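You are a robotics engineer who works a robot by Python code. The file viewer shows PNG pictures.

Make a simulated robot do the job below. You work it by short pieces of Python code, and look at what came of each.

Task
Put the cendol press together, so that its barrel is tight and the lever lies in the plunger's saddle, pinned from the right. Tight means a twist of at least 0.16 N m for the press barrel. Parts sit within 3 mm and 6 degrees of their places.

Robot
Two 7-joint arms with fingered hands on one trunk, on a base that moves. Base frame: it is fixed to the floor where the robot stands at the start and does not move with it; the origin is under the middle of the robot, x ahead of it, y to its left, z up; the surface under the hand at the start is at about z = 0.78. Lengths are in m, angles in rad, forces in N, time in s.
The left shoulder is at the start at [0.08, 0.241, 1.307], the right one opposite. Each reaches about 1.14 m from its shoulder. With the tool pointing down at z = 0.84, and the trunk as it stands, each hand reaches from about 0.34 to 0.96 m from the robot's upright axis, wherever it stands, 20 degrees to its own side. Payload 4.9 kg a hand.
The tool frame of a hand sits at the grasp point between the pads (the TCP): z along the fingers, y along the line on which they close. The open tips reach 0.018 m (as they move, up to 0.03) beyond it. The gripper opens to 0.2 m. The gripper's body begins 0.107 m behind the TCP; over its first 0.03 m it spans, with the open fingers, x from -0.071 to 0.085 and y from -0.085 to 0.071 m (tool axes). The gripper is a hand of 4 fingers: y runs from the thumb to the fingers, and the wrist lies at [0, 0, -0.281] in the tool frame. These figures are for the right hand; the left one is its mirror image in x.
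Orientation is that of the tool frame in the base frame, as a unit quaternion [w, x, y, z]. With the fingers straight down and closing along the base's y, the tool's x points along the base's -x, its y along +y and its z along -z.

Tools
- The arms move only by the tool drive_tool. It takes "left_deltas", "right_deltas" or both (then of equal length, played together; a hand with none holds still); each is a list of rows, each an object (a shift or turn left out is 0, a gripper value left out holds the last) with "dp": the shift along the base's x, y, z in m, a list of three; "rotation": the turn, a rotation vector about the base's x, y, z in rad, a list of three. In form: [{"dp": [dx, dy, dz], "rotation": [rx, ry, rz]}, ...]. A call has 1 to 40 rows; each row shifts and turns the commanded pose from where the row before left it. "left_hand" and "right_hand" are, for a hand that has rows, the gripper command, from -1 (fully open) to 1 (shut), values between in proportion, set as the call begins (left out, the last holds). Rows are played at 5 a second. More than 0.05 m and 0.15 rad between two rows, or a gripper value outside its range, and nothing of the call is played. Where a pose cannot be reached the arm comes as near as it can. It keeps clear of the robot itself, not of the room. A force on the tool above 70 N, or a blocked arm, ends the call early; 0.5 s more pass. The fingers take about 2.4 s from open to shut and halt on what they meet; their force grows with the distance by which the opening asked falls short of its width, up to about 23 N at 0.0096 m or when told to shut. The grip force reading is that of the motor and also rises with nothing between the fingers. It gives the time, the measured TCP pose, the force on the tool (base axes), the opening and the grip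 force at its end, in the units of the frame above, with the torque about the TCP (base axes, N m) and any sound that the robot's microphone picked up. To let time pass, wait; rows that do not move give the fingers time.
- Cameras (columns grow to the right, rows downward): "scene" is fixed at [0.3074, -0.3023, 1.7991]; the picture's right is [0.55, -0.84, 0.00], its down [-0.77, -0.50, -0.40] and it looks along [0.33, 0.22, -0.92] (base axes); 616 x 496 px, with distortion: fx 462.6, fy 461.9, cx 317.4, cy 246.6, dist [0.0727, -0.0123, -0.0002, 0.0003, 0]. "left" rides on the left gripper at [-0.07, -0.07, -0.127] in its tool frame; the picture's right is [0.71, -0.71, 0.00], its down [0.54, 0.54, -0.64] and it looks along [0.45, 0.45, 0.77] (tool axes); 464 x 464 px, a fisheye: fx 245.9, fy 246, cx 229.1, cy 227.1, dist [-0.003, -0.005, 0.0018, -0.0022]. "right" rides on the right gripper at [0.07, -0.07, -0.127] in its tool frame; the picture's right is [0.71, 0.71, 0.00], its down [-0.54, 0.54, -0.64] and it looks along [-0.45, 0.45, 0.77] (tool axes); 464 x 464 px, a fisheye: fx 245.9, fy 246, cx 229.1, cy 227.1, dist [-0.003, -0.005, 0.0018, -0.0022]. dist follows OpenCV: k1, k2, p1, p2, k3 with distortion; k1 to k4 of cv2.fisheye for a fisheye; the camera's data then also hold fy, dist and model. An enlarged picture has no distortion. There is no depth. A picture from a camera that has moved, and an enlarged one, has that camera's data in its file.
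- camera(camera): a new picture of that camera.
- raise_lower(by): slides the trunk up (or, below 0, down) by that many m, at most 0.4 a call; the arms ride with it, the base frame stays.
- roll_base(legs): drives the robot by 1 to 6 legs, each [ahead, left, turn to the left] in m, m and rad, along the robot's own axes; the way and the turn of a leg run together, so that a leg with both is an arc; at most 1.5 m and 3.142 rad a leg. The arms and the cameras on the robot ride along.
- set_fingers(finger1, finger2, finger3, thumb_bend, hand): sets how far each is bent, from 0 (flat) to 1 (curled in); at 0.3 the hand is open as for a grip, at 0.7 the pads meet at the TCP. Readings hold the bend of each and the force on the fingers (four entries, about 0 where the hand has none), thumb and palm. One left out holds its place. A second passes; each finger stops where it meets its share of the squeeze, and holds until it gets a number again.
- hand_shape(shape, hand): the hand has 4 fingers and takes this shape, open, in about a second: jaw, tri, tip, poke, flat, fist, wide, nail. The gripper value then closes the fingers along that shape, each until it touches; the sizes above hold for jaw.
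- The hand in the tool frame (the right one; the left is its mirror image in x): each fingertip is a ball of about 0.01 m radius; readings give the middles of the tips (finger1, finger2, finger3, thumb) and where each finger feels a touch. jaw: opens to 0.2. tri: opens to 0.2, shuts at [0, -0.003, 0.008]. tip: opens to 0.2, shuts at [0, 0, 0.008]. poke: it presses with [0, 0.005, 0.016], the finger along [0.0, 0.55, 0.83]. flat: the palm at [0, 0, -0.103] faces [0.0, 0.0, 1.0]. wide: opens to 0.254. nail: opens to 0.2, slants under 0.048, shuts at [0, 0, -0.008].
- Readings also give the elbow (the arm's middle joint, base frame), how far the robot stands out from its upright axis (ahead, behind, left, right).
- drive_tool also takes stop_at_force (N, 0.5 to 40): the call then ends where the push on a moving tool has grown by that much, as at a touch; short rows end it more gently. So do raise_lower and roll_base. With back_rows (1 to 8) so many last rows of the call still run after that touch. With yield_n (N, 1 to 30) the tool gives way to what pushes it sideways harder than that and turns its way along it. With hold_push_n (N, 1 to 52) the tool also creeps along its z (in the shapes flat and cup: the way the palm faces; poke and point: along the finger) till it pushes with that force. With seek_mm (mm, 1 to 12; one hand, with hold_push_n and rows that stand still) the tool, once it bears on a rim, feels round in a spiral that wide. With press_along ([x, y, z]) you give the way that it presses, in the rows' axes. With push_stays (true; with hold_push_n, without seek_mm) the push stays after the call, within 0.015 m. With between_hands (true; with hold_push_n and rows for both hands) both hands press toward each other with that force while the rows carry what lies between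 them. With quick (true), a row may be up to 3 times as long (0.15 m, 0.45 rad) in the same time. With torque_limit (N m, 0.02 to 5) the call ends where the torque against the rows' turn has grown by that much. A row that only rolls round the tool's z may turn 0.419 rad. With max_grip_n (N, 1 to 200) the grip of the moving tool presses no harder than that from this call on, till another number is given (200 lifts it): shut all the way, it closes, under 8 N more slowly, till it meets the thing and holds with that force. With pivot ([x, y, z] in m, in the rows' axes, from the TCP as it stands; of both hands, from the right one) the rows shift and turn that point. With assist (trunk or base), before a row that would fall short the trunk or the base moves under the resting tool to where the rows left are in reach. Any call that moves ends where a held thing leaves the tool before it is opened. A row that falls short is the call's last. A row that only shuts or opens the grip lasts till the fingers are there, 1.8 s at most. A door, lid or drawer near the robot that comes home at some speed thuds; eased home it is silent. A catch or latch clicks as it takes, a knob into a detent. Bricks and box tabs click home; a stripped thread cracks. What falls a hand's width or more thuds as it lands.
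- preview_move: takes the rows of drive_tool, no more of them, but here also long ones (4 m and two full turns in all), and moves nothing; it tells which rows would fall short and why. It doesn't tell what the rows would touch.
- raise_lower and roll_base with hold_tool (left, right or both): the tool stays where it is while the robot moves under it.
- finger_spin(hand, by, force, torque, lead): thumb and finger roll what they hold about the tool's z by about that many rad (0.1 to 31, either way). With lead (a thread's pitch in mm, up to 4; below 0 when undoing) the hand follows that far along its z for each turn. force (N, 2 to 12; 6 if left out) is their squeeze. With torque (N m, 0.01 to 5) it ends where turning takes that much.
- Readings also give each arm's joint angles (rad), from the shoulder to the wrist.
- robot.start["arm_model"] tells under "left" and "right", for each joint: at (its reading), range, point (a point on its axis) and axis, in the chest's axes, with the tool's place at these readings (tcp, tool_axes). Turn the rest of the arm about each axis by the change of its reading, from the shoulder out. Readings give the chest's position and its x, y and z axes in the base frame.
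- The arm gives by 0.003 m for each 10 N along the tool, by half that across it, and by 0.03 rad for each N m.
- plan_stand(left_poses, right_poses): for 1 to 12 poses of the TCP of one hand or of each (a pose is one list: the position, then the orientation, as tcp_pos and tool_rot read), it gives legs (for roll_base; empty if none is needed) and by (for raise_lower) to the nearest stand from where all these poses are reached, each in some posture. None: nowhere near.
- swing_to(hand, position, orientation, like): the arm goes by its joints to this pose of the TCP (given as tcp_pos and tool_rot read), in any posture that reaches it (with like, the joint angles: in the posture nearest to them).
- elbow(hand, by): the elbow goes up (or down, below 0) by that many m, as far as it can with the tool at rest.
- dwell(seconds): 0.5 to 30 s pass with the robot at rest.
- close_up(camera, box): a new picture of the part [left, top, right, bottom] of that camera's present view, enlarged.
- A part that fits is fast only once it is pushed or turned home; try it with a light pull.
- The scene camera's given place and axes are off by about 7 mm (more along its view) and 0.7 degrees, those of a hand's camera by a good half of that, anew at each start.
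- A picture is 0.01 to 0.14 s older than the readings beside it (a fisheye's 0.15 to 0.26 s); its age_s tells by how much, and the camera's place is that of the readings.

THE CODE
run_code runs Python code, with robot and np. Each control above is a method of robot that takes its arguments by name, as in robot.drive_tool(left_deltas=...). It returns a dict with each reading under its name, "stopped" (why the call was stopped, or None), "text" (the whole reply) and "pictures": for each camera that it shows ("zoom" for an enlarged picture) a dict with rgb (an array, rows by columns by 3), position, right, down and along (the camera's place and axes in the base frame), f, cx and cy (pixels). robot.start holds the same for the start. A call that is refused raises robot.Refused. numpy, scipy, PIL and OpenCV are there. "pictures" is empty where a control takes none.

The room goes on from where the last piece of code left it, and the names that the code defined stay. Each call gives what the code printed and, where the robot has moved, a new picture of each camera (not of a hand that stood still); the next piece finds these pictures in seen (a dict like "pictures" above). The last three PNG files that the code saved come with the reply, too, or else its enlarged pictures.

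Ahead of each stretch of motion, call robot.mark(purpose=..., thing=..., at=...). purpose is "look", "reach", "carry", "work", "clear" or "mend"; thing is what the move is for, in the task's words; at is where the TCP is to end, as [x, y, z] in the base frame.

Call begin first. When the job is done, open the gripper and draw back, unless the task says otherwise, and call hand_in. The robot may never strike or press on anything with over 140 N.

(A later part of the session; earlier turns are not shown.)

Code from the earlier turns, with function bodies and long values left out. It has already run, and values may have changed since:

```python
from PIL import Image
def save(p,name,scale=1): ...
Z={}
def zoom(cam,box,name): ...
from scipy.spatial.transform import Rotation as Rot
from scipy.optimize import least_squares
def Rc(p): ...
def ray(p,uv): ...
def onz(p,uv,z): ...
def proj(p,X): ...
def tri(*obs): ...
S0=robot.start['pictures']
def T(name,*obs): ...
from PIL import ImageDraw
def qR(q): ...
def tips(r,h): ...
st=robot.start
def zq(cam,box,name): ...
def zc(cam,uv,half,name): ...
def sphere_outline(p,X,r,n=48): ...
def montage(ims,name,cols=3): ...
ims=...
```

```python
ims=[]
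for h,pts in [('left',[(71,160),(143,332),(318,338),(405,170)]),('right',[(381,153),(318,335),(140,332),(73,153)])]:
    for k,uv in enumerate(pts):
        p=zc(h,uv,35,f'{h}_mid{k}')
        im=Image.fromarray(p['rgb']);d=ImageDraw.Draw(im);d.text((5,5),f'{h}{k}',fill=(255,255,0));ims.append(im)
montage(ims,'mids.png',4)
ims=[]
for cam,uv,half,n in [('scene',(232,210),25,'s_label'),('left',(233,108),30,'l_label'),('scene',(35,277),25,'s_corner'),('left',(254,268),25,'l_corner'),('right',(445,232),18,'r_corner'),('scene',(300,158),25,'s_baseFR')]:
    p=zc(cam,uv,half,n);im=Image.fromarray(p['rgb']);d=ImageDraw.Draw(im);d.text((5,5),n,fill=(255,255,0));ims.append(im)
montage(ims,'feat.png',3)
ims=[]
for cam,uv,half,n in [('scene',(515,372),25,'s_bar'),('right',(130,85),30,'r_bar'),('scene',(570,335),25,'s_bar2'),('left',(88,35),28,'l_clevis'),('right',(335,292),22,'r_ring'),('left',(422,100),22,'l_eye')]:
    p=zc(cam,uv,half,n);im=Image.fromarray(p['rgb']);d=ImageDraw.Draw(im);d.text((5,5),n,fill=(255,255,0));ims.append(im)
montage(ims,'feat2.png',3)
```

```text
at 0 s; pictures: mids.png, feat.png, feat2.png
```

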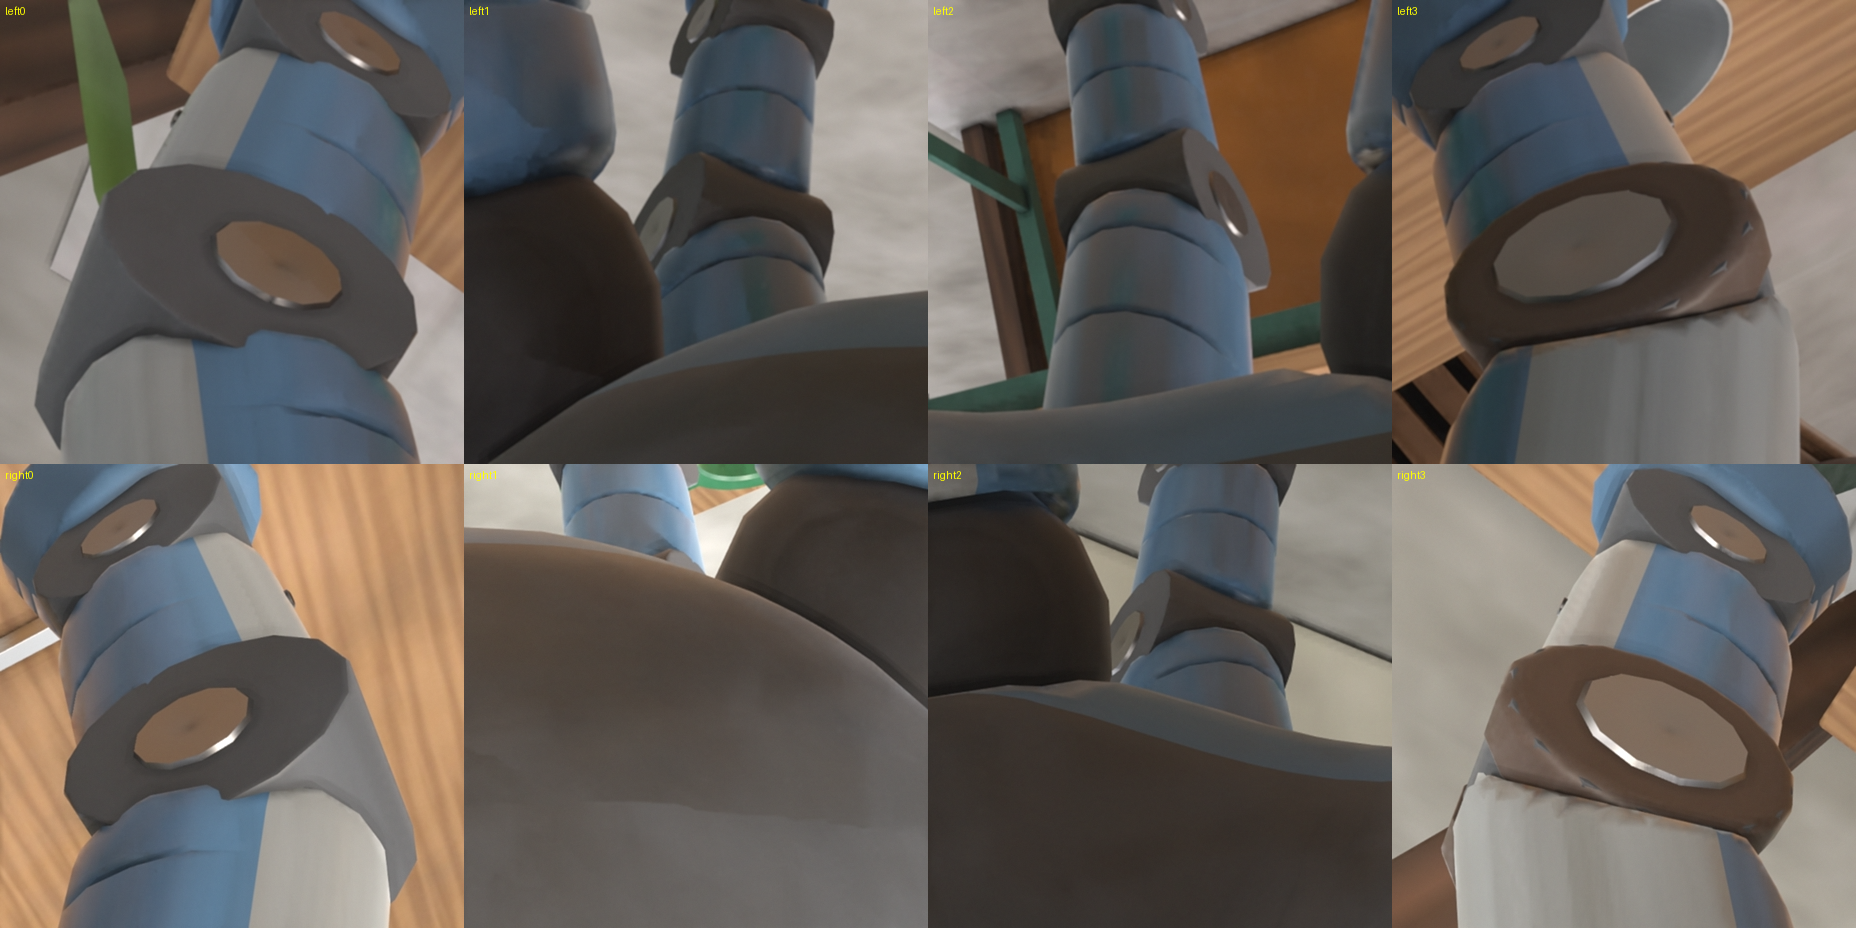

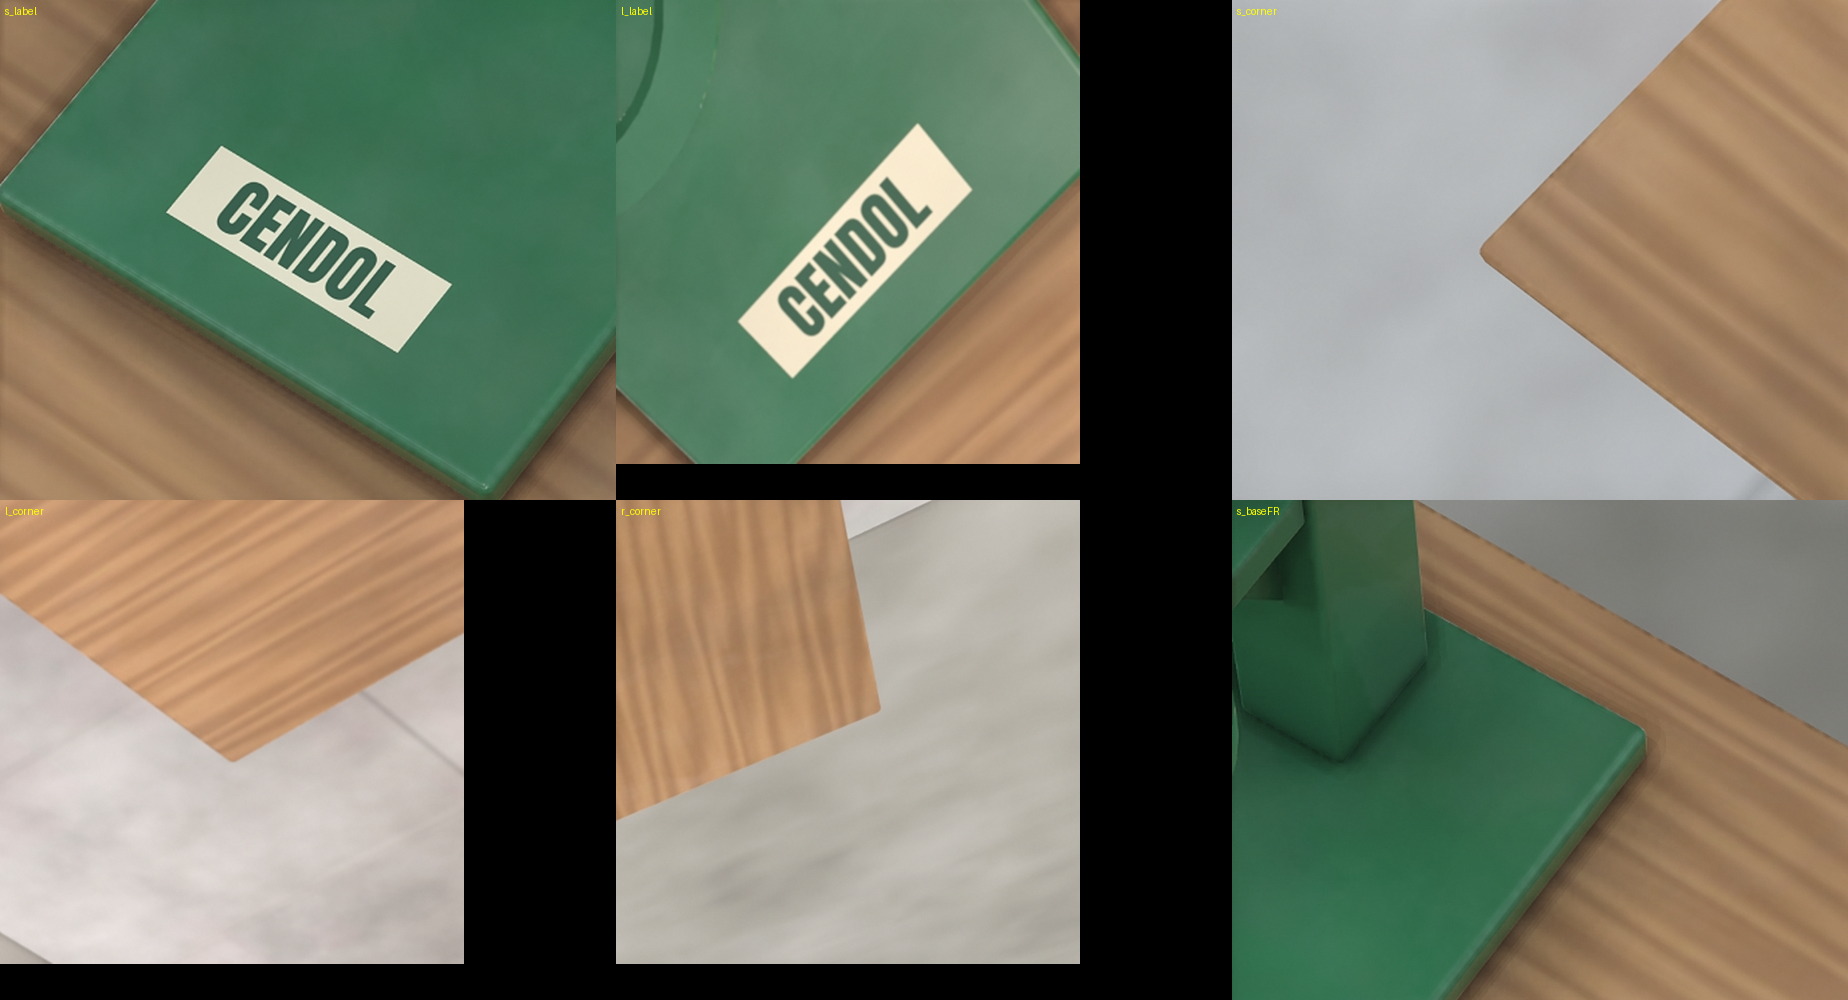

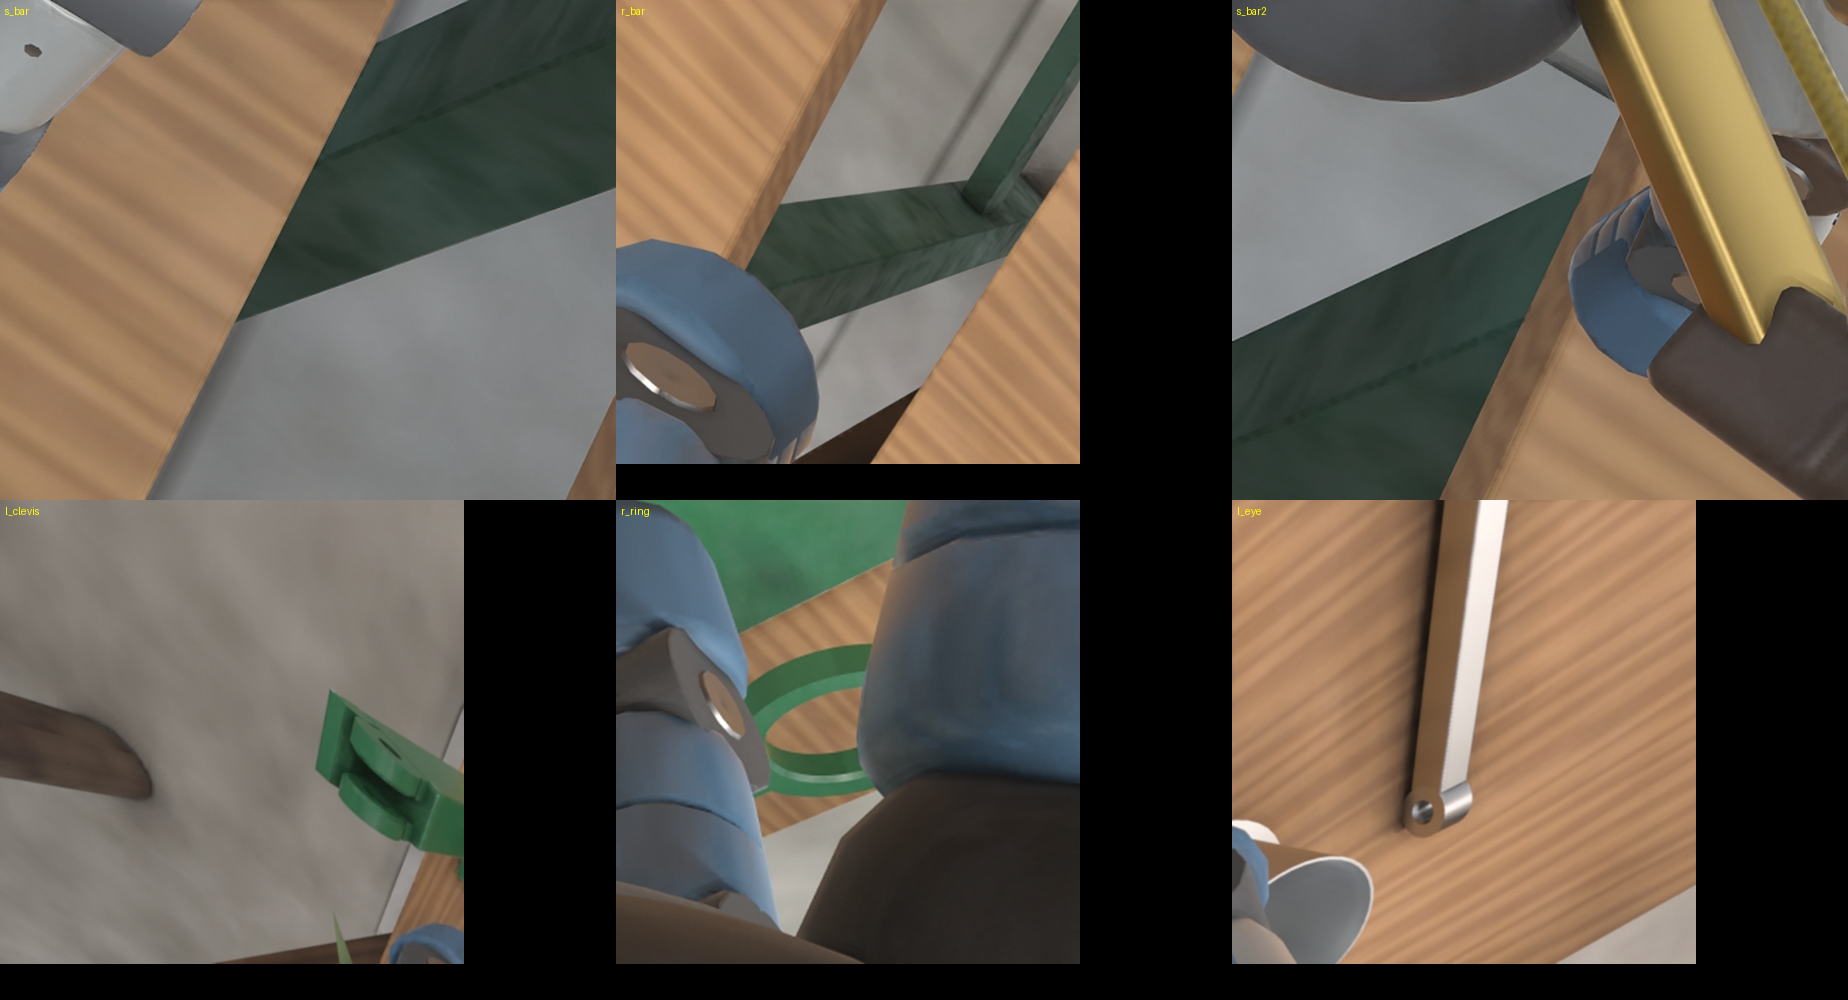

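```python
a40=np.sin(np.radians(40))/np.sqrt(2); b40=np.cos(np.radians(40)); s2=np.sqrt(.5)
MNT={'right':(np.array([0.07,-0.07,-0.127]),np.array([[s2,s2,0],np.cross([-a40,a40,b40],[s2,s2,0]),[-a40,a40,b40]])),
     'left':(np.array([-0.07,-0.07,-0.127]),np.array([[s2,-s2,0],np.cross([a40,a40,b40],[s2,-s2,0]),[a40,a40,b40]]))}
def toolpose(p,h):
    t,M=MNT[h]; R=Rc(p).T@M; return np.array(p['position'])-R@t,R
for h in ['left','right']:
    t,R=toolpose(S0[h],h); print(t,st[h+'_tcp_pos'],Rot.from_matrix(R).as_quat(),st[h+'_tool_rot'])
CAM={}
def camof(n):
    if n in CAM: return CAM[n]
    return 'scene' if n.startswith('s') else 'left' if n.startswith('l') else 'right'
DEL={c:np.zeros(6) for c in ['scene','left','right']}
def fix(p,cam,d=None):
    d=DEL[cam] if d is None else d
    R=Rc(p); q=dict(p); q['position']=np.array(p['position'])+R.T@d[:3]
    R2=Rot.from_rotvec(d[3:]).as_matrix().T@R
    q['right'],q['down'],q['along']=R2; return q
def P(n): return fix(Z[n],camof(n))
OBS={ # world points
'blkA':[('s_pin',(261,99)),('r_pin',(229,354)),('l_pin',(105,290))],
'blkB':[('s_pin',(467,199)),('r_pin',(120,272)),('l_pin',(220,143))],
'blkC':[('s_pin',(359,394)),('r_pin',(265,160)),('l_pin',(284,270))],
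'blkD':[('s_pin',(148,291)),('r_pin',(367,254)),('l_pin',(168,394))],
'blkCb':[('s_pin',(359,438)),('r_pin',(232,106))],
'pin':[('s_pin',(306,199)),('r_pin',(271,315)),('l_pin',(221,267))],
'labFL':[('s_label',(221,146)),('l_label',(738-616,321))],
'labFR':[('s_label',(452,284)),('l_label',(918-616,123))],
'labNR':[('s_label',(398,353)),('l_label',(972-616,190))],
'labNL':[('s_label',(166,212)),('l_label',(793-616,378))],
'tabNL':[('s_corner',(1479-1232,252)),('l_corner',(233,262)),('r_corner',(880-616,211))],
'bsRtf':[('s_clevis',(395,136)),('l_clevis',(330,189))],
'bsLtf':[('s_clevis',(274,73)),('l_clevis',(316,269))],
'holeR':[('s_clevis',(338,217)),('l_clevis',(390,248))],
'baseFR':[('s_baseFR',(1643-1232,231)),('right_tip1',(519-464,189)),('l_base',(136,23))],
'plLn':[('s_plunger',(351,186)),('r_plunger',(238,355))],
'plLf':[('s_plunger',(379,106)),('r_plunger',(187,431))],
'plRn':[('s_plunger',(436,222)),('r_plunger',(153,297))],
'plD':[('s_plunger',(265,287)),('r_plunger',(243,192))],
}
# finger marks: (picture, hand, finger, joint, uv)
FOBS=[('left_tip0','left',0,0,(274,294)),('left_tip1','left',1,0,(191,316)),('left_tip2','left',2,0,(315,323)),('left_tip3','left',3,0,(277,299)),
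('right_tip0','right',0,0,(191,279)),('right_tip1','right',1,0,(269,283)),('right_tip2','right',2,0,(179,275)),('right_tip3','right',3,0,(262,279)),
('s_tip_left0','left',0,0,(313,168)),('s_tip_left0','left',0,1,(258,88)),('s_tip_left2','left',2,0,(311,179)),('s_tip_left2','left',2,1,(301,41)),
('s_tip_left3','left',3,0,(254,185)),('s_tip_left3','left',3,2,(175,58)),('s_tip_right0','right',0,0,(306,165)),('s_tip_right0','right',0,1,(402,57)),
('s_tip_right1','right',1,0,(328,226)),('s_tip_right1','right',1,1,(440,188)),
('left_mid0','left',0,1,(281,262)),('left_mid1','left',1,1,(657-464,228)),('left_mid2','left',2,1,(1230-928,202)),('left_mid3','left',3,2,(1583-1392,243)),
('right_mid0','right',0,1,(191,725-464)),('right_mid2','right',2,1,(1128-928,637-464)),('right_mid3','right',3,2,(1664-1392,726-464))]
TP0={h:toolpose(S0[h],h) for h in ['left','right']}
def fdir(h,k):
    d=np.array([[1,0,0],[0,1,0],[-1,0,0],[0,-1,0]][k],float)
    if h=='left': d[0]*=-1
    return d
def capw(h,k,j,fp,campos):
    t,R=TP0[h]; d=fdir(h,k); s=np.cross([0,0,1],d); r,w,z=fp[j]
    c=t+R@(d*r+[0,0,z]); sg=np.sign((campos-c)@(R@s)); return c+sg*w*(R@s)
EXTRA=[]
def BA(verbose=True):
    global FP,PTS
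    names=list(OBS); X0=np.array([tri(*[(P(n),uv) for n,uv in OBS[k]])[0] for k in names])
    x0=np.r_[DEL['scene'],DEL['left'],DEL['right'],[0.11,0.012,-0.012,0.105,0.013,-0.045,0.105,0.013,-0.045],X0.ravel()]
    lab=[]
    def ang(p,uv,X):
        o,d=ray(p,uv); v=X-o; v/=np.linalg.norm(v); a=np.cross(d,p['right']);a/=np.linalg.norm(a);b=np.cross(d,a); return np.array([v@a,v@b])
    def res(x):
        D={'scene':x[:6],'left':x[6:12],'right':x[12:18]}; fp=x[18:27].reshape(3,3); X=x[27:].reshape(-1,3); r=[]; lab.clear()
        cache={}
        def PP(n):
            if n not in cache: cache[n]=fix(Z[n],camof(n),D[camof(n)])
            return cache[n]
        for i,k in enumerate(names):
            for n,uv in OBS[k]:
                sg=0.0005 if camof(n)=='scene' else 0.001
                r+=list(ang(PP(n),uv,X[i])/sg); lab.append((k,n))
        for n,h,k,j,uv in FOBS:
            p=PP(n); W=capw(h,k,j,fp,p['position']); sg=np.hypot(0.0006,0.0003/np.linalg.norm(W-p['position']))
            r+=list(ang(p,uv,W)/sg); lab.append((h+str(k)+'_'+str(j),n))
        r+=list(D['scene']/np.array([.005,.005,.009,.008,.008,.008]))
        for h in ['left','right']: r+=list(D[h]/np.array([.003,.003,.004,.005,.005,.005]))
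        r+=list((fp[1,[0,2]]-fp[2,[0,2]])/0.0003)
        PT=dict(zip(names,X))
        for f in EXTRA: r+=list(np.atleast_1d(f(PT)))
        return np.array(r)
    s=least_squares(res,x0,loss='soft_l1',x_scale=0.001)
    x=s.x
    DEL['scene'],DEL['left'],DEL['right']=x[:6].copy(),x[6:12].copy(),x[12:18].copy(); FP=x[18:27].reshape(3,3); PTS=dict(zip(names,x[27:].reshape(-1,3)))
    r=res(x); sd=np.sqrt(np.diag(np.linalg.inv(s.jac.T@s.jac)))
    if verbose:
        print('cost',s.cost,len(r),len(x)); print(DEL); print(sd[:18]); print(FP)
        for i,k in enumerate(names): print(k,PTS[k],sd[27+3*i:30+3*i]*1000)
        for i,l in enumerate(lab):
            if np.hypot(*r[2*i:2*i+2])>2: print('  big',l,r[2*i:2*i+2])
EXTRA.append(lambda p:(np.array([p['labFL'][2],p['labFR'][2],p['labNR'][2]])-p['labNL'][2])/0.0003)
EXTRA.append(lambda p:(np.array([p['blkA'][2],p['blkB'][2],p['blkC'][2]])-p['blkD'][2])/0.0003)
EXTRA.append(lambda p:(p['blkCb'][2]-p['tabNL'][2])/0.002)
BA()
```

```text
[0.6355 0.1564 1.1163] [0.6356, 0.1566, 1.1168] [-0.0005  1.      0.0008 -0.0015] [-0.002, 0.001, 1.0, 0.0]
[ 0.6222 -0.4207  1.1581] [0.6226, -0.4207, 1.1583] [ 0.0004  1.     -0.0001 -0.0007] [0.0, 0.0, 1.0, 0.001]
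cost 25.285097623007985 167 84
{'scene': array([-0.0021,  0.0025,  0.0039, -0.004 ,  0.0041, -0.0022]), 'left': array([-0.0043, -0.0039,  0.0007, -0.0043, -0.002 , -0.0118]), 'right': array([ 0.0008,  0.0019, -0.0065, -0.0007,  0.004 ,  0.0025])}
[0.0017 0.0018 0.0031 0.0017 0.0021 0.0008 0.0003 0.0022 0.0026 0.0017 0.0019 0.0013 0.0003 0.0022 0.0026 0.0017 0.0013 0.0012]
[[ 0.1066  0.0102 -0.0175]
 [ 0.093   0.0109 -0.0566]
 [ 0.0929  0.0115 -0.0567]]
blkA [ 0.6572 -0.0352  0.8121] [0.6559 0.7665 3.5369]
blkB [ 0.6629 -0.0944  0.8121] [0.6068 0.7485 3.5303]
blkC [ 0.6032 -0.1004  0.8123] [0.6813 0.8068 3.5386]
blkD [ 0.5984 -0.0403  0.8121] [0.6612 0.7653 3.5289]
blkCb [ 0.604  -0.1001  0.7783] [0.7896 0.9131 3.8011]
pin [ 0.6306 -0.0677  0.8415] [0.5762 0.7241 3.5304]
labFL [0.6454 0.1903 0.7939] [0.6824 0.9274 3.6777]
labFR [0.6458 0.1203 0.7939] [0.6604 0.819  3.6749]
labNR [0.6237 0.1202 0.7939] [0.6654 0.8262 3.6738]
labNL [0.6233 0.1901 0.7939] [0.6811 0.9256 3.6699]
tabNL [0.2512 0.4371 0.7781] [1.1018 1.6938 3.8118]
bsRtf [0.8571 0.1409 1.0096] [1.6875 0.9121 4.2764]
bsLtf [0.8575 0.173  1.0085] [2.665  1.7588 5.3673]
holeR [0.8347 0.1403 1.0066] [1.4108 0.8536 4.2087]
baseFR [0.8692 0.0826 0.7872] [1.075  0.9105 4.1994]
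plLn [ 0.722  -0.4318  0.9082] [1.5114 0.6762 4.5075]
plLf [ 0.746  -0.4287  0.9078] [1.6389 0.6923 4.5038]
plRn [ 0.7242 -0.4541  0.9095] [1.6495 0.6194 4.7185]
plD [ 0.7365 -0.4418  0.7873] [1.8847 0.8153 5.5354]
  big ('blkA', 'r_pin') [0.5594 2.1455]
  big ('baseFR', 's_baseFR') [ 3.8599 -0.6753]
  big ('baseFR', 'right_tip1') [2.7327 0.0123]
at 0 s; pictures: none, as the robot has not moved
```

```python
from scipy.ndimage import map_coordinates, gaussian_filter
def circ(c,r,n=72,ax=(0,0,1)):
    ax=np.array(ax,float);ax/=np.linalg.norm(ax);a=np.cross(ax,[0.,1,0]) if abs(ax[1])<.9 else np.cross(ax,[0,0,1.]);a/=np.linalg.norm(a);b=np.cross(ax,a)
    t=np.linspace(0,2*np.pi,n);return np.array(c)+r*(np.outer(np.cos(t),a)+np.outer(np.sin(t),b))
def over(n,curves,scale=1.5,label=True):
    p=P(n);im=Image.fromarray(p['rgb']).resize((int(p['rgb'].shape[1]*scale),int(p['rgb'].shape[0]*scale)),Image.LANCZOS);d=ImageDraw.Draw(im)
    cols=[(255,0,0),(255,255,0),(0,255,255),(255,0,255),(0,0,255),(255,128,0)]
    for i,c in enumerate(curves):
        uv=(proj(p,c)+.5)*scale-.5
        for u,v in uv: d.ellipse([u-1,v-1,u+1,v+1],fill=cols[i%6])
    if label: d.text((5,5),n,fill=(255,255,0))
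    return im
def fitcirc(obs,z=None,x0=None):
    def res(x):
        zz=x[3] if z is None else z
        return np.array([np.linalg.norm(onz(P(n),uv,zz)[:2]-x[:2])-x[2] for n,uvs in obs for uv in uvs])
    zz=z if z is not None else x0
    pts=np.array([onz(P(n),uv,zz)[:2] for n,uvs in obs for uv in uvs])
    s=least_squares(res,[*pts.mean(0),0.03]+([zz] if z is None else []),x_scale=.001)
    return s.x,s.fun*1000
bb=onz(P('s_barrel'),(300,321),0.780);print('barrel bottom',bb)
rim=[(161,255),(272,146),(373,245),(262,355),(193,180),(345,177),(341,321),(187,323)]
print(fitcirc([('s_barrel',rim),('l_barrel',[(235,234),(277,275),(245,338),(190,249)])],x0=0.86))
for z in [0.85,0.86,0.87]: print(z,fitcirc([('s_barrel',rim)],z=z))
fl=[(411,283),(293,419),(169,315),(378,380),(200,381),(394,230)]
for z in [0.80,0.805,0.81]: print(z,fitcirc([('s_barrel',fl)],z=z))
zc('scene',(251,158),28,'s_ring')
montage([over('s_ring',[],1.5),over('l_ring',[],1.6)],'ring.png',2)
```

```text
barrel bottom [ 0.4302 -0.0849  0.78  ]
(array([ 0.4301, -0.0854,  0.0298,  0.874 ]), array([ 0.0972,  0.0374, -0.1637, -0.0053, -0.0493, -0.2603, -0.2655,  0.1116,  0.5315,  0.3313, -0.2582, -0.1068]))
0.85 (array([ 0.4333, -0.0797,  0.0305]), array([-0.0076,  0.1198,  0.0679,  0.0412, -0.1012, -0.0688, -0.0957,  0.0442]))
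0.86 (array([ 0.4319, -0.082 ,  0.0302]), array([-0.0075,  0.1186,  0.0672,  0.0408, -0.1001, -0.0681, -0.0946,  0.0438]))
0.87 (array([ 0.4306, -0.0843,  0.0298]), array([-0.0074,  0.1173,  0.0665,  0.0403, -0.099 , -0.0673, -0.0936,  0.0433]))
0.8 (array([ 0.4321, -0.0826,  0.0366]), array([-0.289 ,  0.0321,  0.2354,  0.2736, -0.34  ,  0.088 ]))
0.805 (array([ 0.4315, -0.0837,  0.0365]), array([-0.2876,  0.0319,  0.2342,  0.2723, -0.3383,  0.0875]))
0.81 (array([ 0.4309, -0.0848,  0.0363]), array([-0.2861,  0.0317,  0.233 ,  0.2709, -0.3366,  0.0871]))
at 0 s; pictures: ring.png
```

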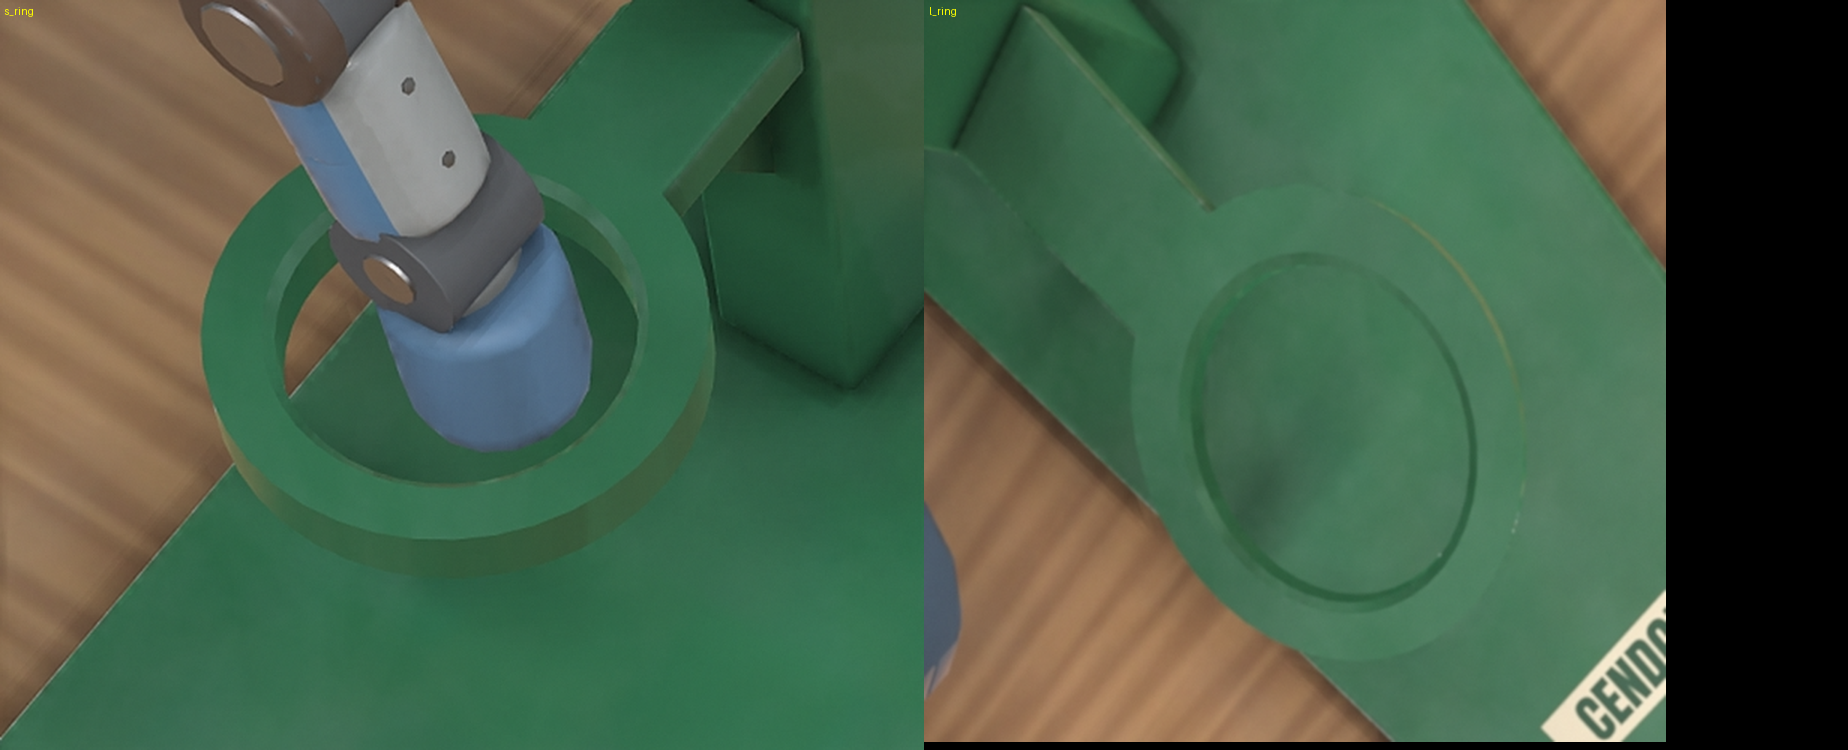

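```python
def sc(pts,s,off=(0,0)): return [((u-off[0]+.5)/s-.5,(v-off[1]+.5)/s-.5) for u,v in pts]
so=sc([(201,335),(230,230),(300,167),(240,445),(330,513),(445,540),(570,512),(665,430),(709,310),(690,228),(500,115)],1.5)
lo=sc([(1132,380),(1165,520),(1250,625),(1355,661),(1470,610),(1524,470),(1495,320),(1400,210),(1300,185)],1.6,(924,0))
x,e=fitcirc([('s_ring',so),('l_ring',lo)],x0=0.9);print(x,e);ring=x
si=sc([(265,335),(290,255),(648,315),(610,220),(570,187)],1.5)
print(fitcirc([('s_ring',si)],z=x[3]))
C=np.array([x[0],x[1],x[3]])
cv=[circ(C,x[2]),circ(C,0.033),circ(C-[0,0,0.002],0.031),circ(C-[0,0,0.014],x[2])]
montage([over('s_ring',cv,1.3),over('l_ring',cv,1.3),over('r_ring',cv,1.3)],'ring.png',3)
zc('scene',(273,97),18,'s_clevis2')
zc('scene',(292,379),12,'s_eye2')
montage([over('s_clevis2',[],1.5),over('s_eye2',[],1.5),over('l_clevis',[],1.5),over('l_eye',[],1.5)],'cl.png',2)
```

```text
[0.7343 0.1551 0.0429 0.9066] [ 0.0201  0.6368 -0.5748 -0.2993 -0.4911  0.3591  0.4095 -0.5835  0.0191  0.4743 -0.283   0.0718 -0.2094  0.3923  0.3064 -0.1321 -0.3545  0.2802
  0.4168 -0.4587]
(array([0.7347, 0.1549, 0.0323]), array([ 0.1941, -0.2411, -0.0791, -0.0711,  0.1972]))
at 0 s; pictures: cl.png
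```

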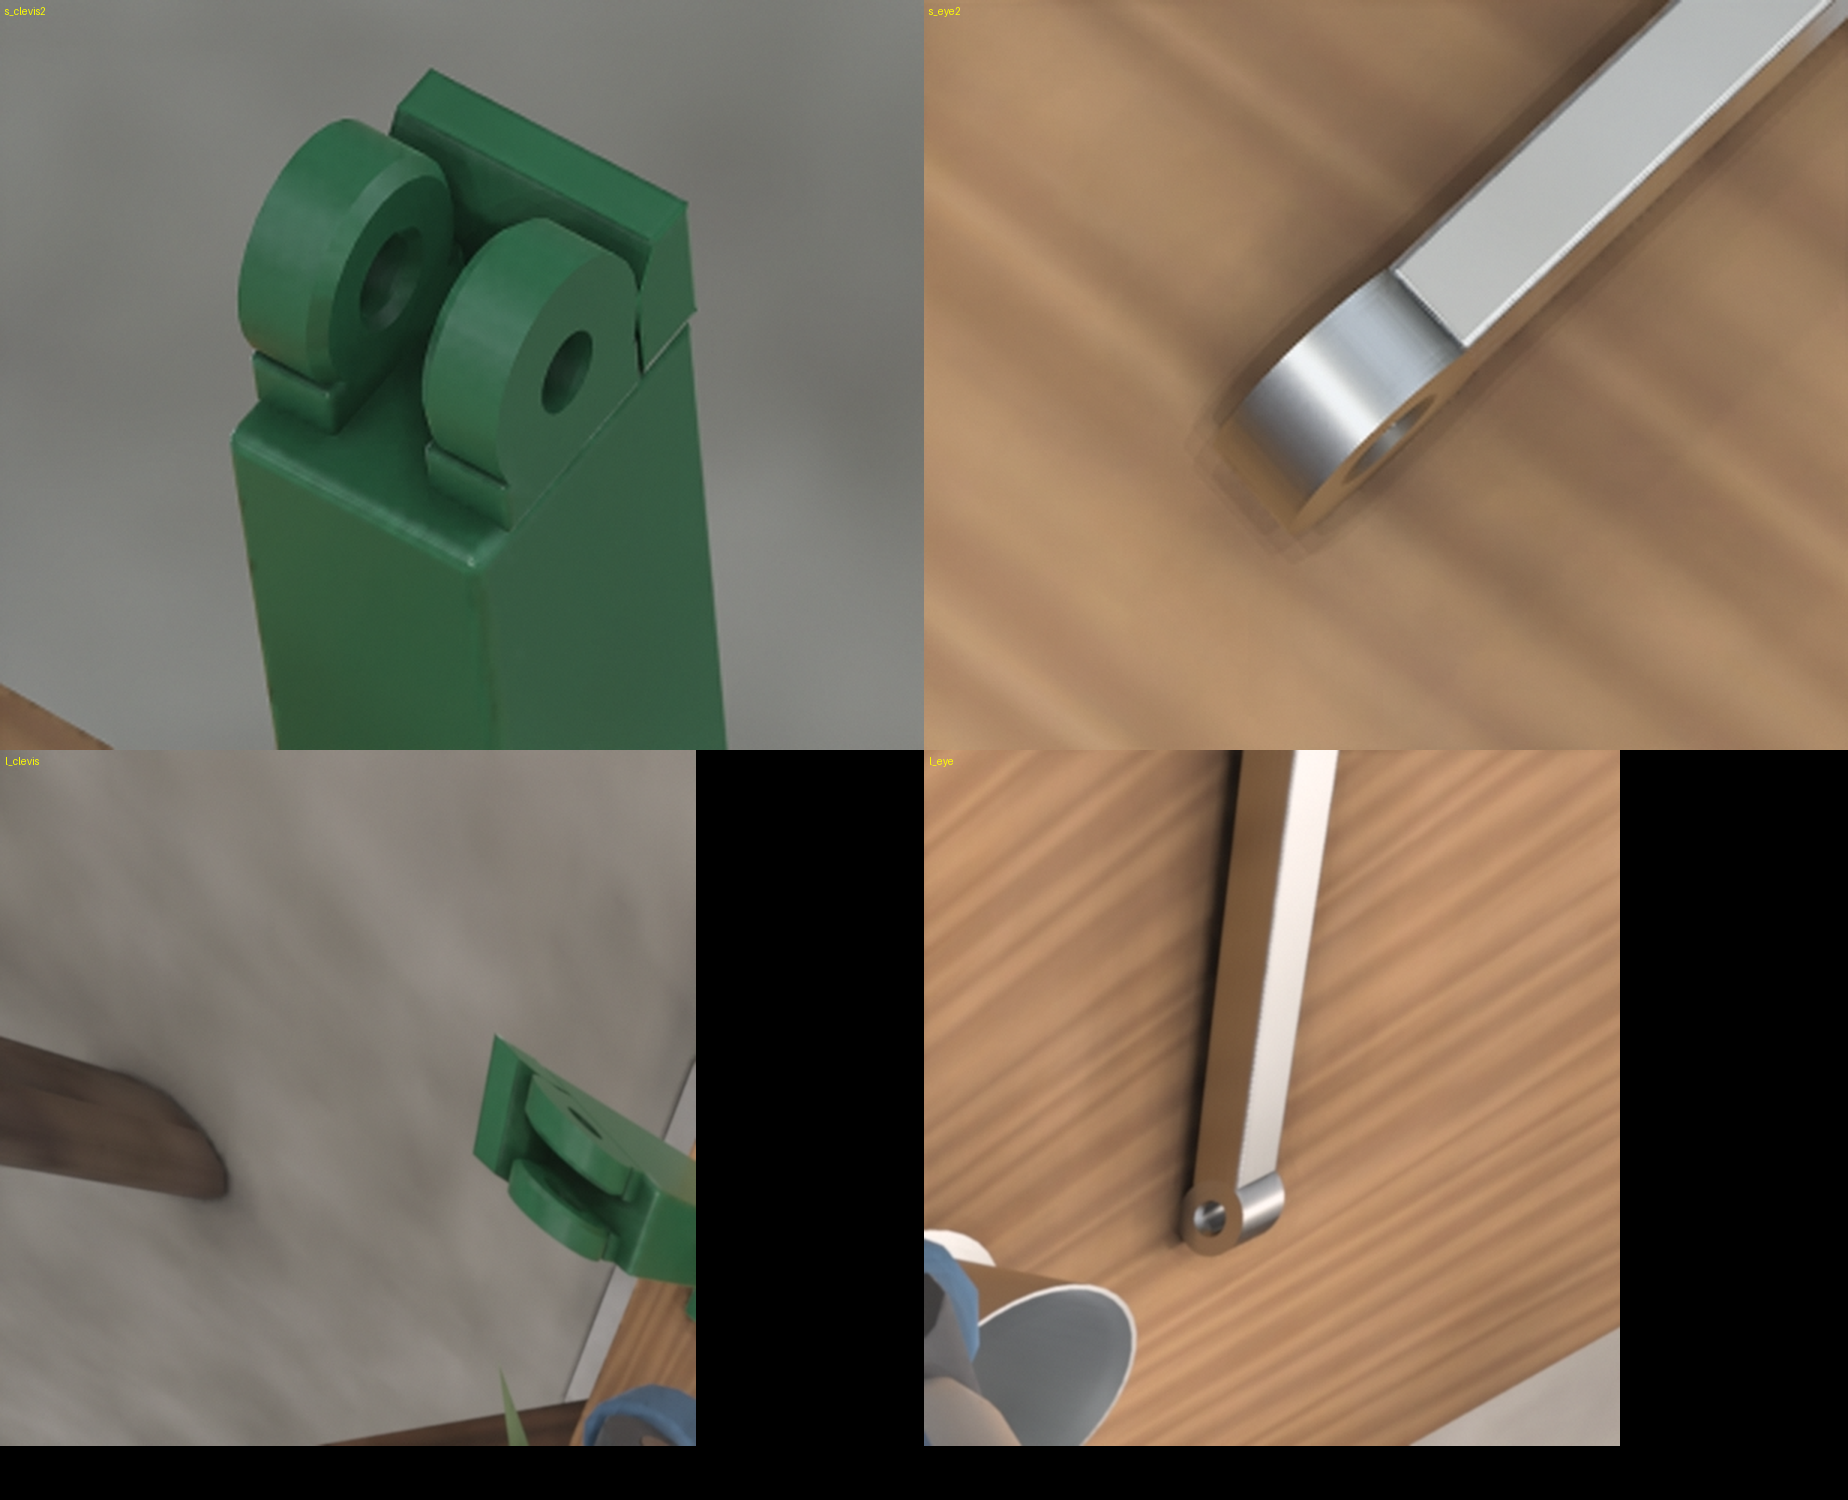

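```python
def onplane(p,uv,pt,nrm):
    o,d=ray(p,uv); nrm=np.array(nrm,float); return o+d*((np.array(pt)-o)@nrm)/(d@nrm)
def ony(p,uv,y): return onplane(p,uv,[0,y,0],[0,1,0])
p=P('s_clevis2')
for nm,uv in dict(hole=(567,372),holetop=(584,331),holebot=(551,414),bstopfar=(687,203),bstopnear=(650,242),bsbot=(696,311),cheekbase=(511,529),colcorner=(474,570),cheekfront=(498,445),cheektop=(585,252)).items():
    print(nm,ony(p,sc([uv],1.5)[0],0.1395))
zt=ony(p,sc([(687,203)],1.5)[0],0.1395)[2]
print('bs left',onz(p,sc([(432,69)],1.5)[0],zt))
zb=ony(p,sc([(511,529)],1.5)[0],0.1395)[2]
for uv in [(430,484),(335,433),(259,401)]: print('cheek bases',onz(p,sc([uv],1.5)[0],zb))
print('left inner hole',ony(p,sc([(389,280)],1.5)[0],0.1615))
# lever
for nm,a,b in [('junc L',(1392,266),(1238,1190)),('junc R',(1466,348),(1276,1170))]:
    print(nm,tri((P('s_eye2'),sc([a],1.5,(924,0))[0]),(P('l_eye'),sc([b],1.5,(924,750))[0])))
zt=0.7975
for nm,n,uv in [('jl','s_lever',(124,407)),('jr','s_lever',(139,423)),('hl','s_lever',(388,158)),('hr','s_lever',(402,173))]:
    print(nm,onz(P(n),uv,zt))
print('eye hole R',onz(P('s_eye2'),sc([(1389,440)],1.5,(924,0))[0],0.790),'L',onz(P('l_eye'),sc([(1210,1217)],1.5,(924,750))[0],0.790))
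for uv in [(503,37),(531,70),(381,150),(410,183)]: print('handle',onz(P('s_lever'),uv,0.791))
print(tri((P('s_lever'),(395,165)),(P('r_lever'),(160,262))))
# plunger
zp=0.9085
for uv in [(351,186),(361,190),(379,106),(390,111),(425,218),(436,222),(450,145)]: print('prong s',onz(P('s_plunger'),uv,zp))
for uv in [(238,355),(227,349),(187,431),(177,424),(153,297),(163,303),(102,376),(113,382)]: print('prong r',onz(P('r_plunger'),uv,zp))
print('floorL',tri((P('s_plunger'),(355,208)),(P('r_plunger'),(226,320))),'floorR',tri((P('s_plunger'),(398,227)),(P('r_plunger'),(183,292))))
print(fitcirc([('s_plunger',[(171,275),(250,199),(356,300),(280,376),(195,345),(335,355)]),('r_plunger',[(152,180),(230,97),(336,205),(270,285),(305,135),(175,240)])],x0=0.79))
for uv in [(270,199),(344,199)]: print('pin',onz(P('s_pin'),uv,0.8415))
print('pin head bottom',onplane(P('s_pin'),(307,262),PTS['pin']-0.009*np.array([0.838,0.546,0]),[0.838,0.546,0]))
```

```text
hole [0.8339 0.1395 1.0077]
holetop [0.8372 0.1395 1.0104]
holebot [0.8307 0.1395 1.0046]
bstopfar [0.8556 0.1395 1.0117]
bstopnear [0.8491 0.1395 1.0121]
bsbot [0.8555 0.1395 0.996 ]
cheekbase [0.8224 0.1395 0.9955]
colcorner [0.8159 0.1395 0.9957]
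cheekfront [0.8219 0.1395 1.0085]
cheektop [0.8387 0.1395 1.0205]
bs left [0.8556 0.1712 1.0117]
cheek bases [0.8226 0.1497 0.9955]
cheek bases [0.8226 0.1616 0.9955]
cheek bases [0.8216 0.1705 0.9955]
left inner hole [0.8338 0.1615 1.0074]
junc L (array([ 0.3935, -0.1869,  0.7985]), array([0.0003, 0.0003]))
junc R (array([ 0.3914, -0.1962,  0.7982]), array([0.0003, 0.0003]))
jl [ 0.3935 -0.1864  0.7975]
jr [ 0.3914 -0.1962  0.7975]
hl [ 0.5586 -0.2268  0.7975]
hr [ 0.556  -0.2362  0.7975]
eye hole R [ 0.3817 -0.1938  0.79  ] L [ 0.3851 -0.1849  0.79  ]
handle [ 0.6432 -0.242   0.791 ]
handle [ 0.6361 -0.2621  0.791 ]
handle [ 0.5617 -0.2214  0.791 ]
handle [ 0.5556 -0.2416  0.791 ]
(array([ 0.5575, -0.2314,  0.7965]), array([0.0002, 0.0002]))
prong s [ 0.7215 -0.4317  0.9085]
prong s [ 0.7219 -0.4344  0.9085]
prong s [ 0.7454 -0.4286  0.9085]
prong s [ 0.7457 -0.4315  0.9085]
prong s [ 0.7241 -0.4514  0.9085]
prong s [ 0.7247 -0.4542  0.9085]
prong s [ 0.7458 -0.4486  0.9085]
prong r [ 0.7221 -0.4318  0.9085]
prong r [ 0.7227 -0.4345  0.9085]
prong r [ 0.7459 -0.4288  0.9085]
prong r [ 0.7461 -0.4315  0.9085]
prong r [ 0.7247 -0.454   0.9085]
prong r [ 0.7242 -0.4515  0.9085]
prong r [ 0.7487 -0.4512  0.9085]
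prong r [ 0.7481 -0.4486  0.9085]
floorL (array([ 0.7229, -0.4371,  0.8955]), array([0.0001, 0.0001])) floorR (array([ 0.7239, -0.4485,  0.8966]), array([0.0003, 0.0003]))
(array([ 0.7365, -0.4412,  0.0266,  0.7872]), array([-0.0423, -0.0105,  0.3211, -0.0583,  1.3721,  0.6762, -0.1845, -0.1446, -0.2903,  0.5551, -1.4838, -0.7102]))
pin [ 0.6255 -0.0601  0.8415]
pin [ 0.6354 -0.0753  0.8415]
pin head bottom [ 0.6229 -0.0723  0.822 ]
at 0 s; pictures: none, as the robot has not moved
```

```python
t,R=TP0['left']
for n,uv,k in [('s_tip_left1',(346,250),2),('s_tip_left0',(137,290),3)]:
    d=fdir('left',k); s=R@np.cross([0,0,1],d); X=onplane(P(n),uv,t,s); print(R.T@(X-t))
def Rz(a): return Rot.from_rotvec([0,0,a]).as_matrix()
DOWN=np.diag([-1.,1,-1])
def Rq(R):
    q=Rot.from_matrix(R).as_quat(); return [float(q[3]),float(q[0]),float(q[1]),float(q[2])]
help(robot.preview_move)
help(robot.drive_tool)
r=robot.preview_move(left_deltas=[{'dp':[-0.205,-0.242,-0.1],'rotation':[0,0,0]},{'dp':[0,0,-0.155]}])
print(r)
```

```text
[ 0.0571 -0.     -0.1081]
[ 0.     -0.0589 -0.1062]
Help on function call in module __main__:

call(**given)

Help on function call in module __main__:

call(**given)

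{'stopped': None, 'text': 'left hand would fall short: row 1, 2 (row 1: joint 2, 7 at its end (1 is at the shoulder); short by 0.145 m and 0.017 rad; another posture of the arm reaches the last pose; with assist the robot looks for a place from which the rows are in reach)\nleft fingertips at the last pose, as now bent (base frame): [[0.539, -0.084, 0.854], [0.429, 0.026, 0.854], [0.319, -0.084, 0.854], [0.429, -0.194, 0.854]]', 'left hand would fall short': 'row 1, 2 (row 1: joint 2, 7 at its end (1 is at the shoulder); short by 0.145 m and 0.017 rad; another posture of the arm reaches the last pose; with assist the robot looks for a place from which the rows are in reach)', 'left fingertips at the last pose, as now bent (base frame)': [[0.539, -0.084, 0.854], [0.429, 0.026, 0.854], [0.319, -0.084, 0.854], [0.429, -0.194, 0.854]], 'pictures': {}}
at 0 s; pictures: scene
```

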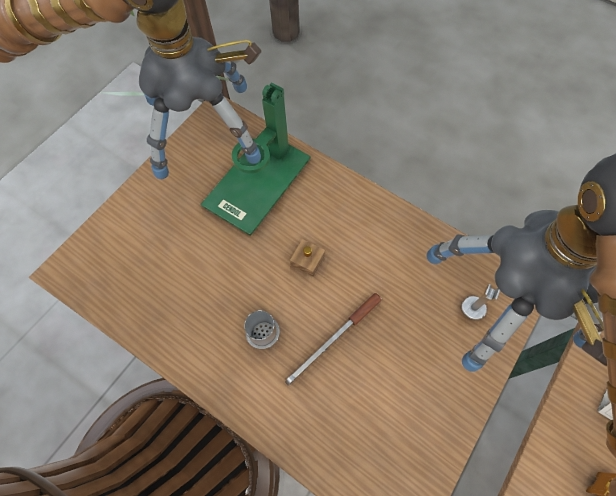

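```python
AM=robot.start['arm_model']
last=robot.start
def fk(h,q,r=None,full=False):
    r=r or last; m=AM[h]; Rm=np.eye(3); tm=np.zeros(3); pts=[]
    for i in range(7):
        ax=np.array(m['axis'][i]);ax=ax/np.linalg.norm(ax); pt=np.array(m['point'][i]); Ri=Rot.from_rotvec(ax*(q[i]-m['at'][i])).as_matrix()
        pts.append(Rm@pt+tm)
        tm=tm+Rm@(pt-Ri@pt); Rm=Rm@Ri
    Cp=np.array(r['chest position']); CA=np.array(r['chest axes']).T
    pos=Cp+CA@(Rm@np.array(m['tcp'])+tm); R=CA@Rm@np.array(m['tool_axes']).T
    if full: return pos,R,[Cp+CA@p for p in pts]
    return pos,R
for h in ['left','right']: print(fk(h,st[h+'_joint angles']))
def ik(h,pos,R,q0,dz=0,w=0.002):
    rg=np.array(AM[h]['range']); q0=np.clip(q0,rg[:,0]+1e-3,rg[:,1]-1e-3)
    def res(q):
        p,Rr=fk(h,q); return np.r_[p+[0,0,dz]-pos,0.3*Rot.from_matrix(Rr@R.T).as_rotvec(),w*(q-q0)]
    s=least_squares(res,q0,bounds=(rg[:,0],rg[:,1])); return s.x,np.linalg.norm(s.fun[:6])
def pv(h,poses,r=None):
    r=r or last
    p=np.array(r[h+'_tcp_pos']);R=qR(r[h+'_tool_rot']);rows=[]
    for pp,RR in poses:
        rows.append({'dp':[float(v) for v in np.array(pp)-p],'rotation':[float(v) for v in Rot.from_matrix(RR@R.T).as_rotvec()]});p=np.array(pp);R=RR
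    o=robot.preview_move(**{h+'_deltas':rows}); return o['text'].split('\n')[0]
for yaw in [0,-0.8,-1.57]:
    Rr=Rz(yaw)@DOWN
    print('L',yaw,pv('left',[([0.43,-0.085,0.95],Rr),([0.43,-0.085,0.862],Rr)]))
    print(ik('left',np.array([0.43,-0.085,0.862]),Rr,np.array(st['left_joint angles'])))
for yaw in [0,0.8,1.57,2.3]:
    Rr=Rz(yaw)@DOWN
    print('R',yaw,pv('right',[([0.43,-0.085,0.95],Rr),([0.43,-0.085,0.862],Rr),([0.43,-0.085,0.95],Rr),([0.7345,0.155,1.02],Rr),([0.7345,0.155,0.96],Rr)]))
    print(ik('right',np.array([0.43,-0.085,0.862]),Rr,np.array(st['right_joint angles'])),ik('right',np.array([0.7345,0.155,0.97]),Rr,np.array(st['right_joint angles'])))
```

```text
(array([0.6296, 0.1564, 1.1189]), array([[-1.    , -0.0004,  0.0031],
       [-0.0004,  1.    , -0.001 ],
       [-0.0031, -0.001 , -1.    ]]))
(array([ 0.6162, -0.4205,  1.1623]), array([[-1.    ,  0.0011,  0.0043],
       [ 0.0011,  1.    , -0.0015],
       [-0.0043, -0.0015, -1.    ]]))
L 0 left hand would fall short: row 1, 2 (row 1: joint 2, 7 at its end (1 is at the shoulder); short by 0.16 m and 0.017 rad; another posture of the arm reaches the last pose; with assist the robot looks for a place from which the rows are in reach)
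(array([ 0.3523,  0.7008, -1.4183,  2.0829,  0.8098, -2.0071,  3.002 ]), np.float64(0.02074312634072811))
L -0.8 every row is in reach
(array([ 0.321 ,  1.0898, -1.6631,  2.0858,  1.1056, -1.7283,  2.5209]), np.float64(1.1407579274574161e-05))
L -1.57 every row is in reach
(array([ 0.3082,  1.1846, -1.7212,  2.0857,  1.1624, -1.6355,  1.7945]), np.float64(1.8292729720413446e-05))
R 0 right hand would fall short: row 4, 5 (row 4: the arm would meet the other arm; short by 0.172 m and 0.0 rad; the last pose is in reach with the trunk moved by -0.1 m; with assist the robot looks for a place from which the rows are in reach)
(array([ 0.8371,  0.9171, -1.7282,  2.328 ,  0.9786, -1.9041, -0.1291]), np.float64(2.6750804479908345e-05)) (array([-0.0095,  1.351 , -1.3463,  1.1458,  1.2768, -1.6788, -0.4565]), np.float64(2.9378402854094975e-05))
R 0.8 right hand would fall short: row 4, 5 (row 4: the arm would meet the other arm; short by 0.172 m and 0.0 rad; the last pose is in reach with the trunk moved by -0.1 m; with assist the robot looks for a place from which the rows are in reach)
(array([ 0.8012,  1.0733, -1.7922,  2.3278,  1.061 , -1.7593, -0.8371]), np.float64(1.968405244961074e-05)) (array([-0.0046,  1.3749, -1.3871,  1.1456,  1.316 , -1.6535, -1.2495]), np.float64(3.7837496743783575e-05))
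R 1.57 right hand would fall short: row 4, 5 (row 4: the arm would meet the other arm; short by 0.172 m and 0.0 rad; the last pose is in reach with the trunk moved by -0.1 m; with assist the robot looks for a place from which the rows are in reach)
(array([ 0.7684,  1.1906, -1.8417,  2.3278,  1.1133, -1.645 , -1.5463]), np.float64(1.9967402126616518e-05)) (array([-0.0016,  1.3928, -1.4175,  1.1455,  1.3452, -1.6344, -2.0147]), np.float64(4.992041353013835e-05))
R 2.3 right hand would fall short: row 4, 5 (row 4: the arm would meet the other arm; short by 0.172 m and 0.0 rad; the last pose is in reach with the trunk moved by -0.1 m; with assist the robot looks for a place from which the rows are in reach)
(array([ 0.7386,  1.2842, -1.8833,  2.3279,  1.1504, -1.5506, -2.2317]), np.float64(2.8416501839924183e-05)) (array([ 0.0004,  1.4066, -1.4407,  1.1457,  1.3675, -1.6197, -2.7412]), np.float64(6.30334288909904e-05))
at 0 s; pictures: scene
```

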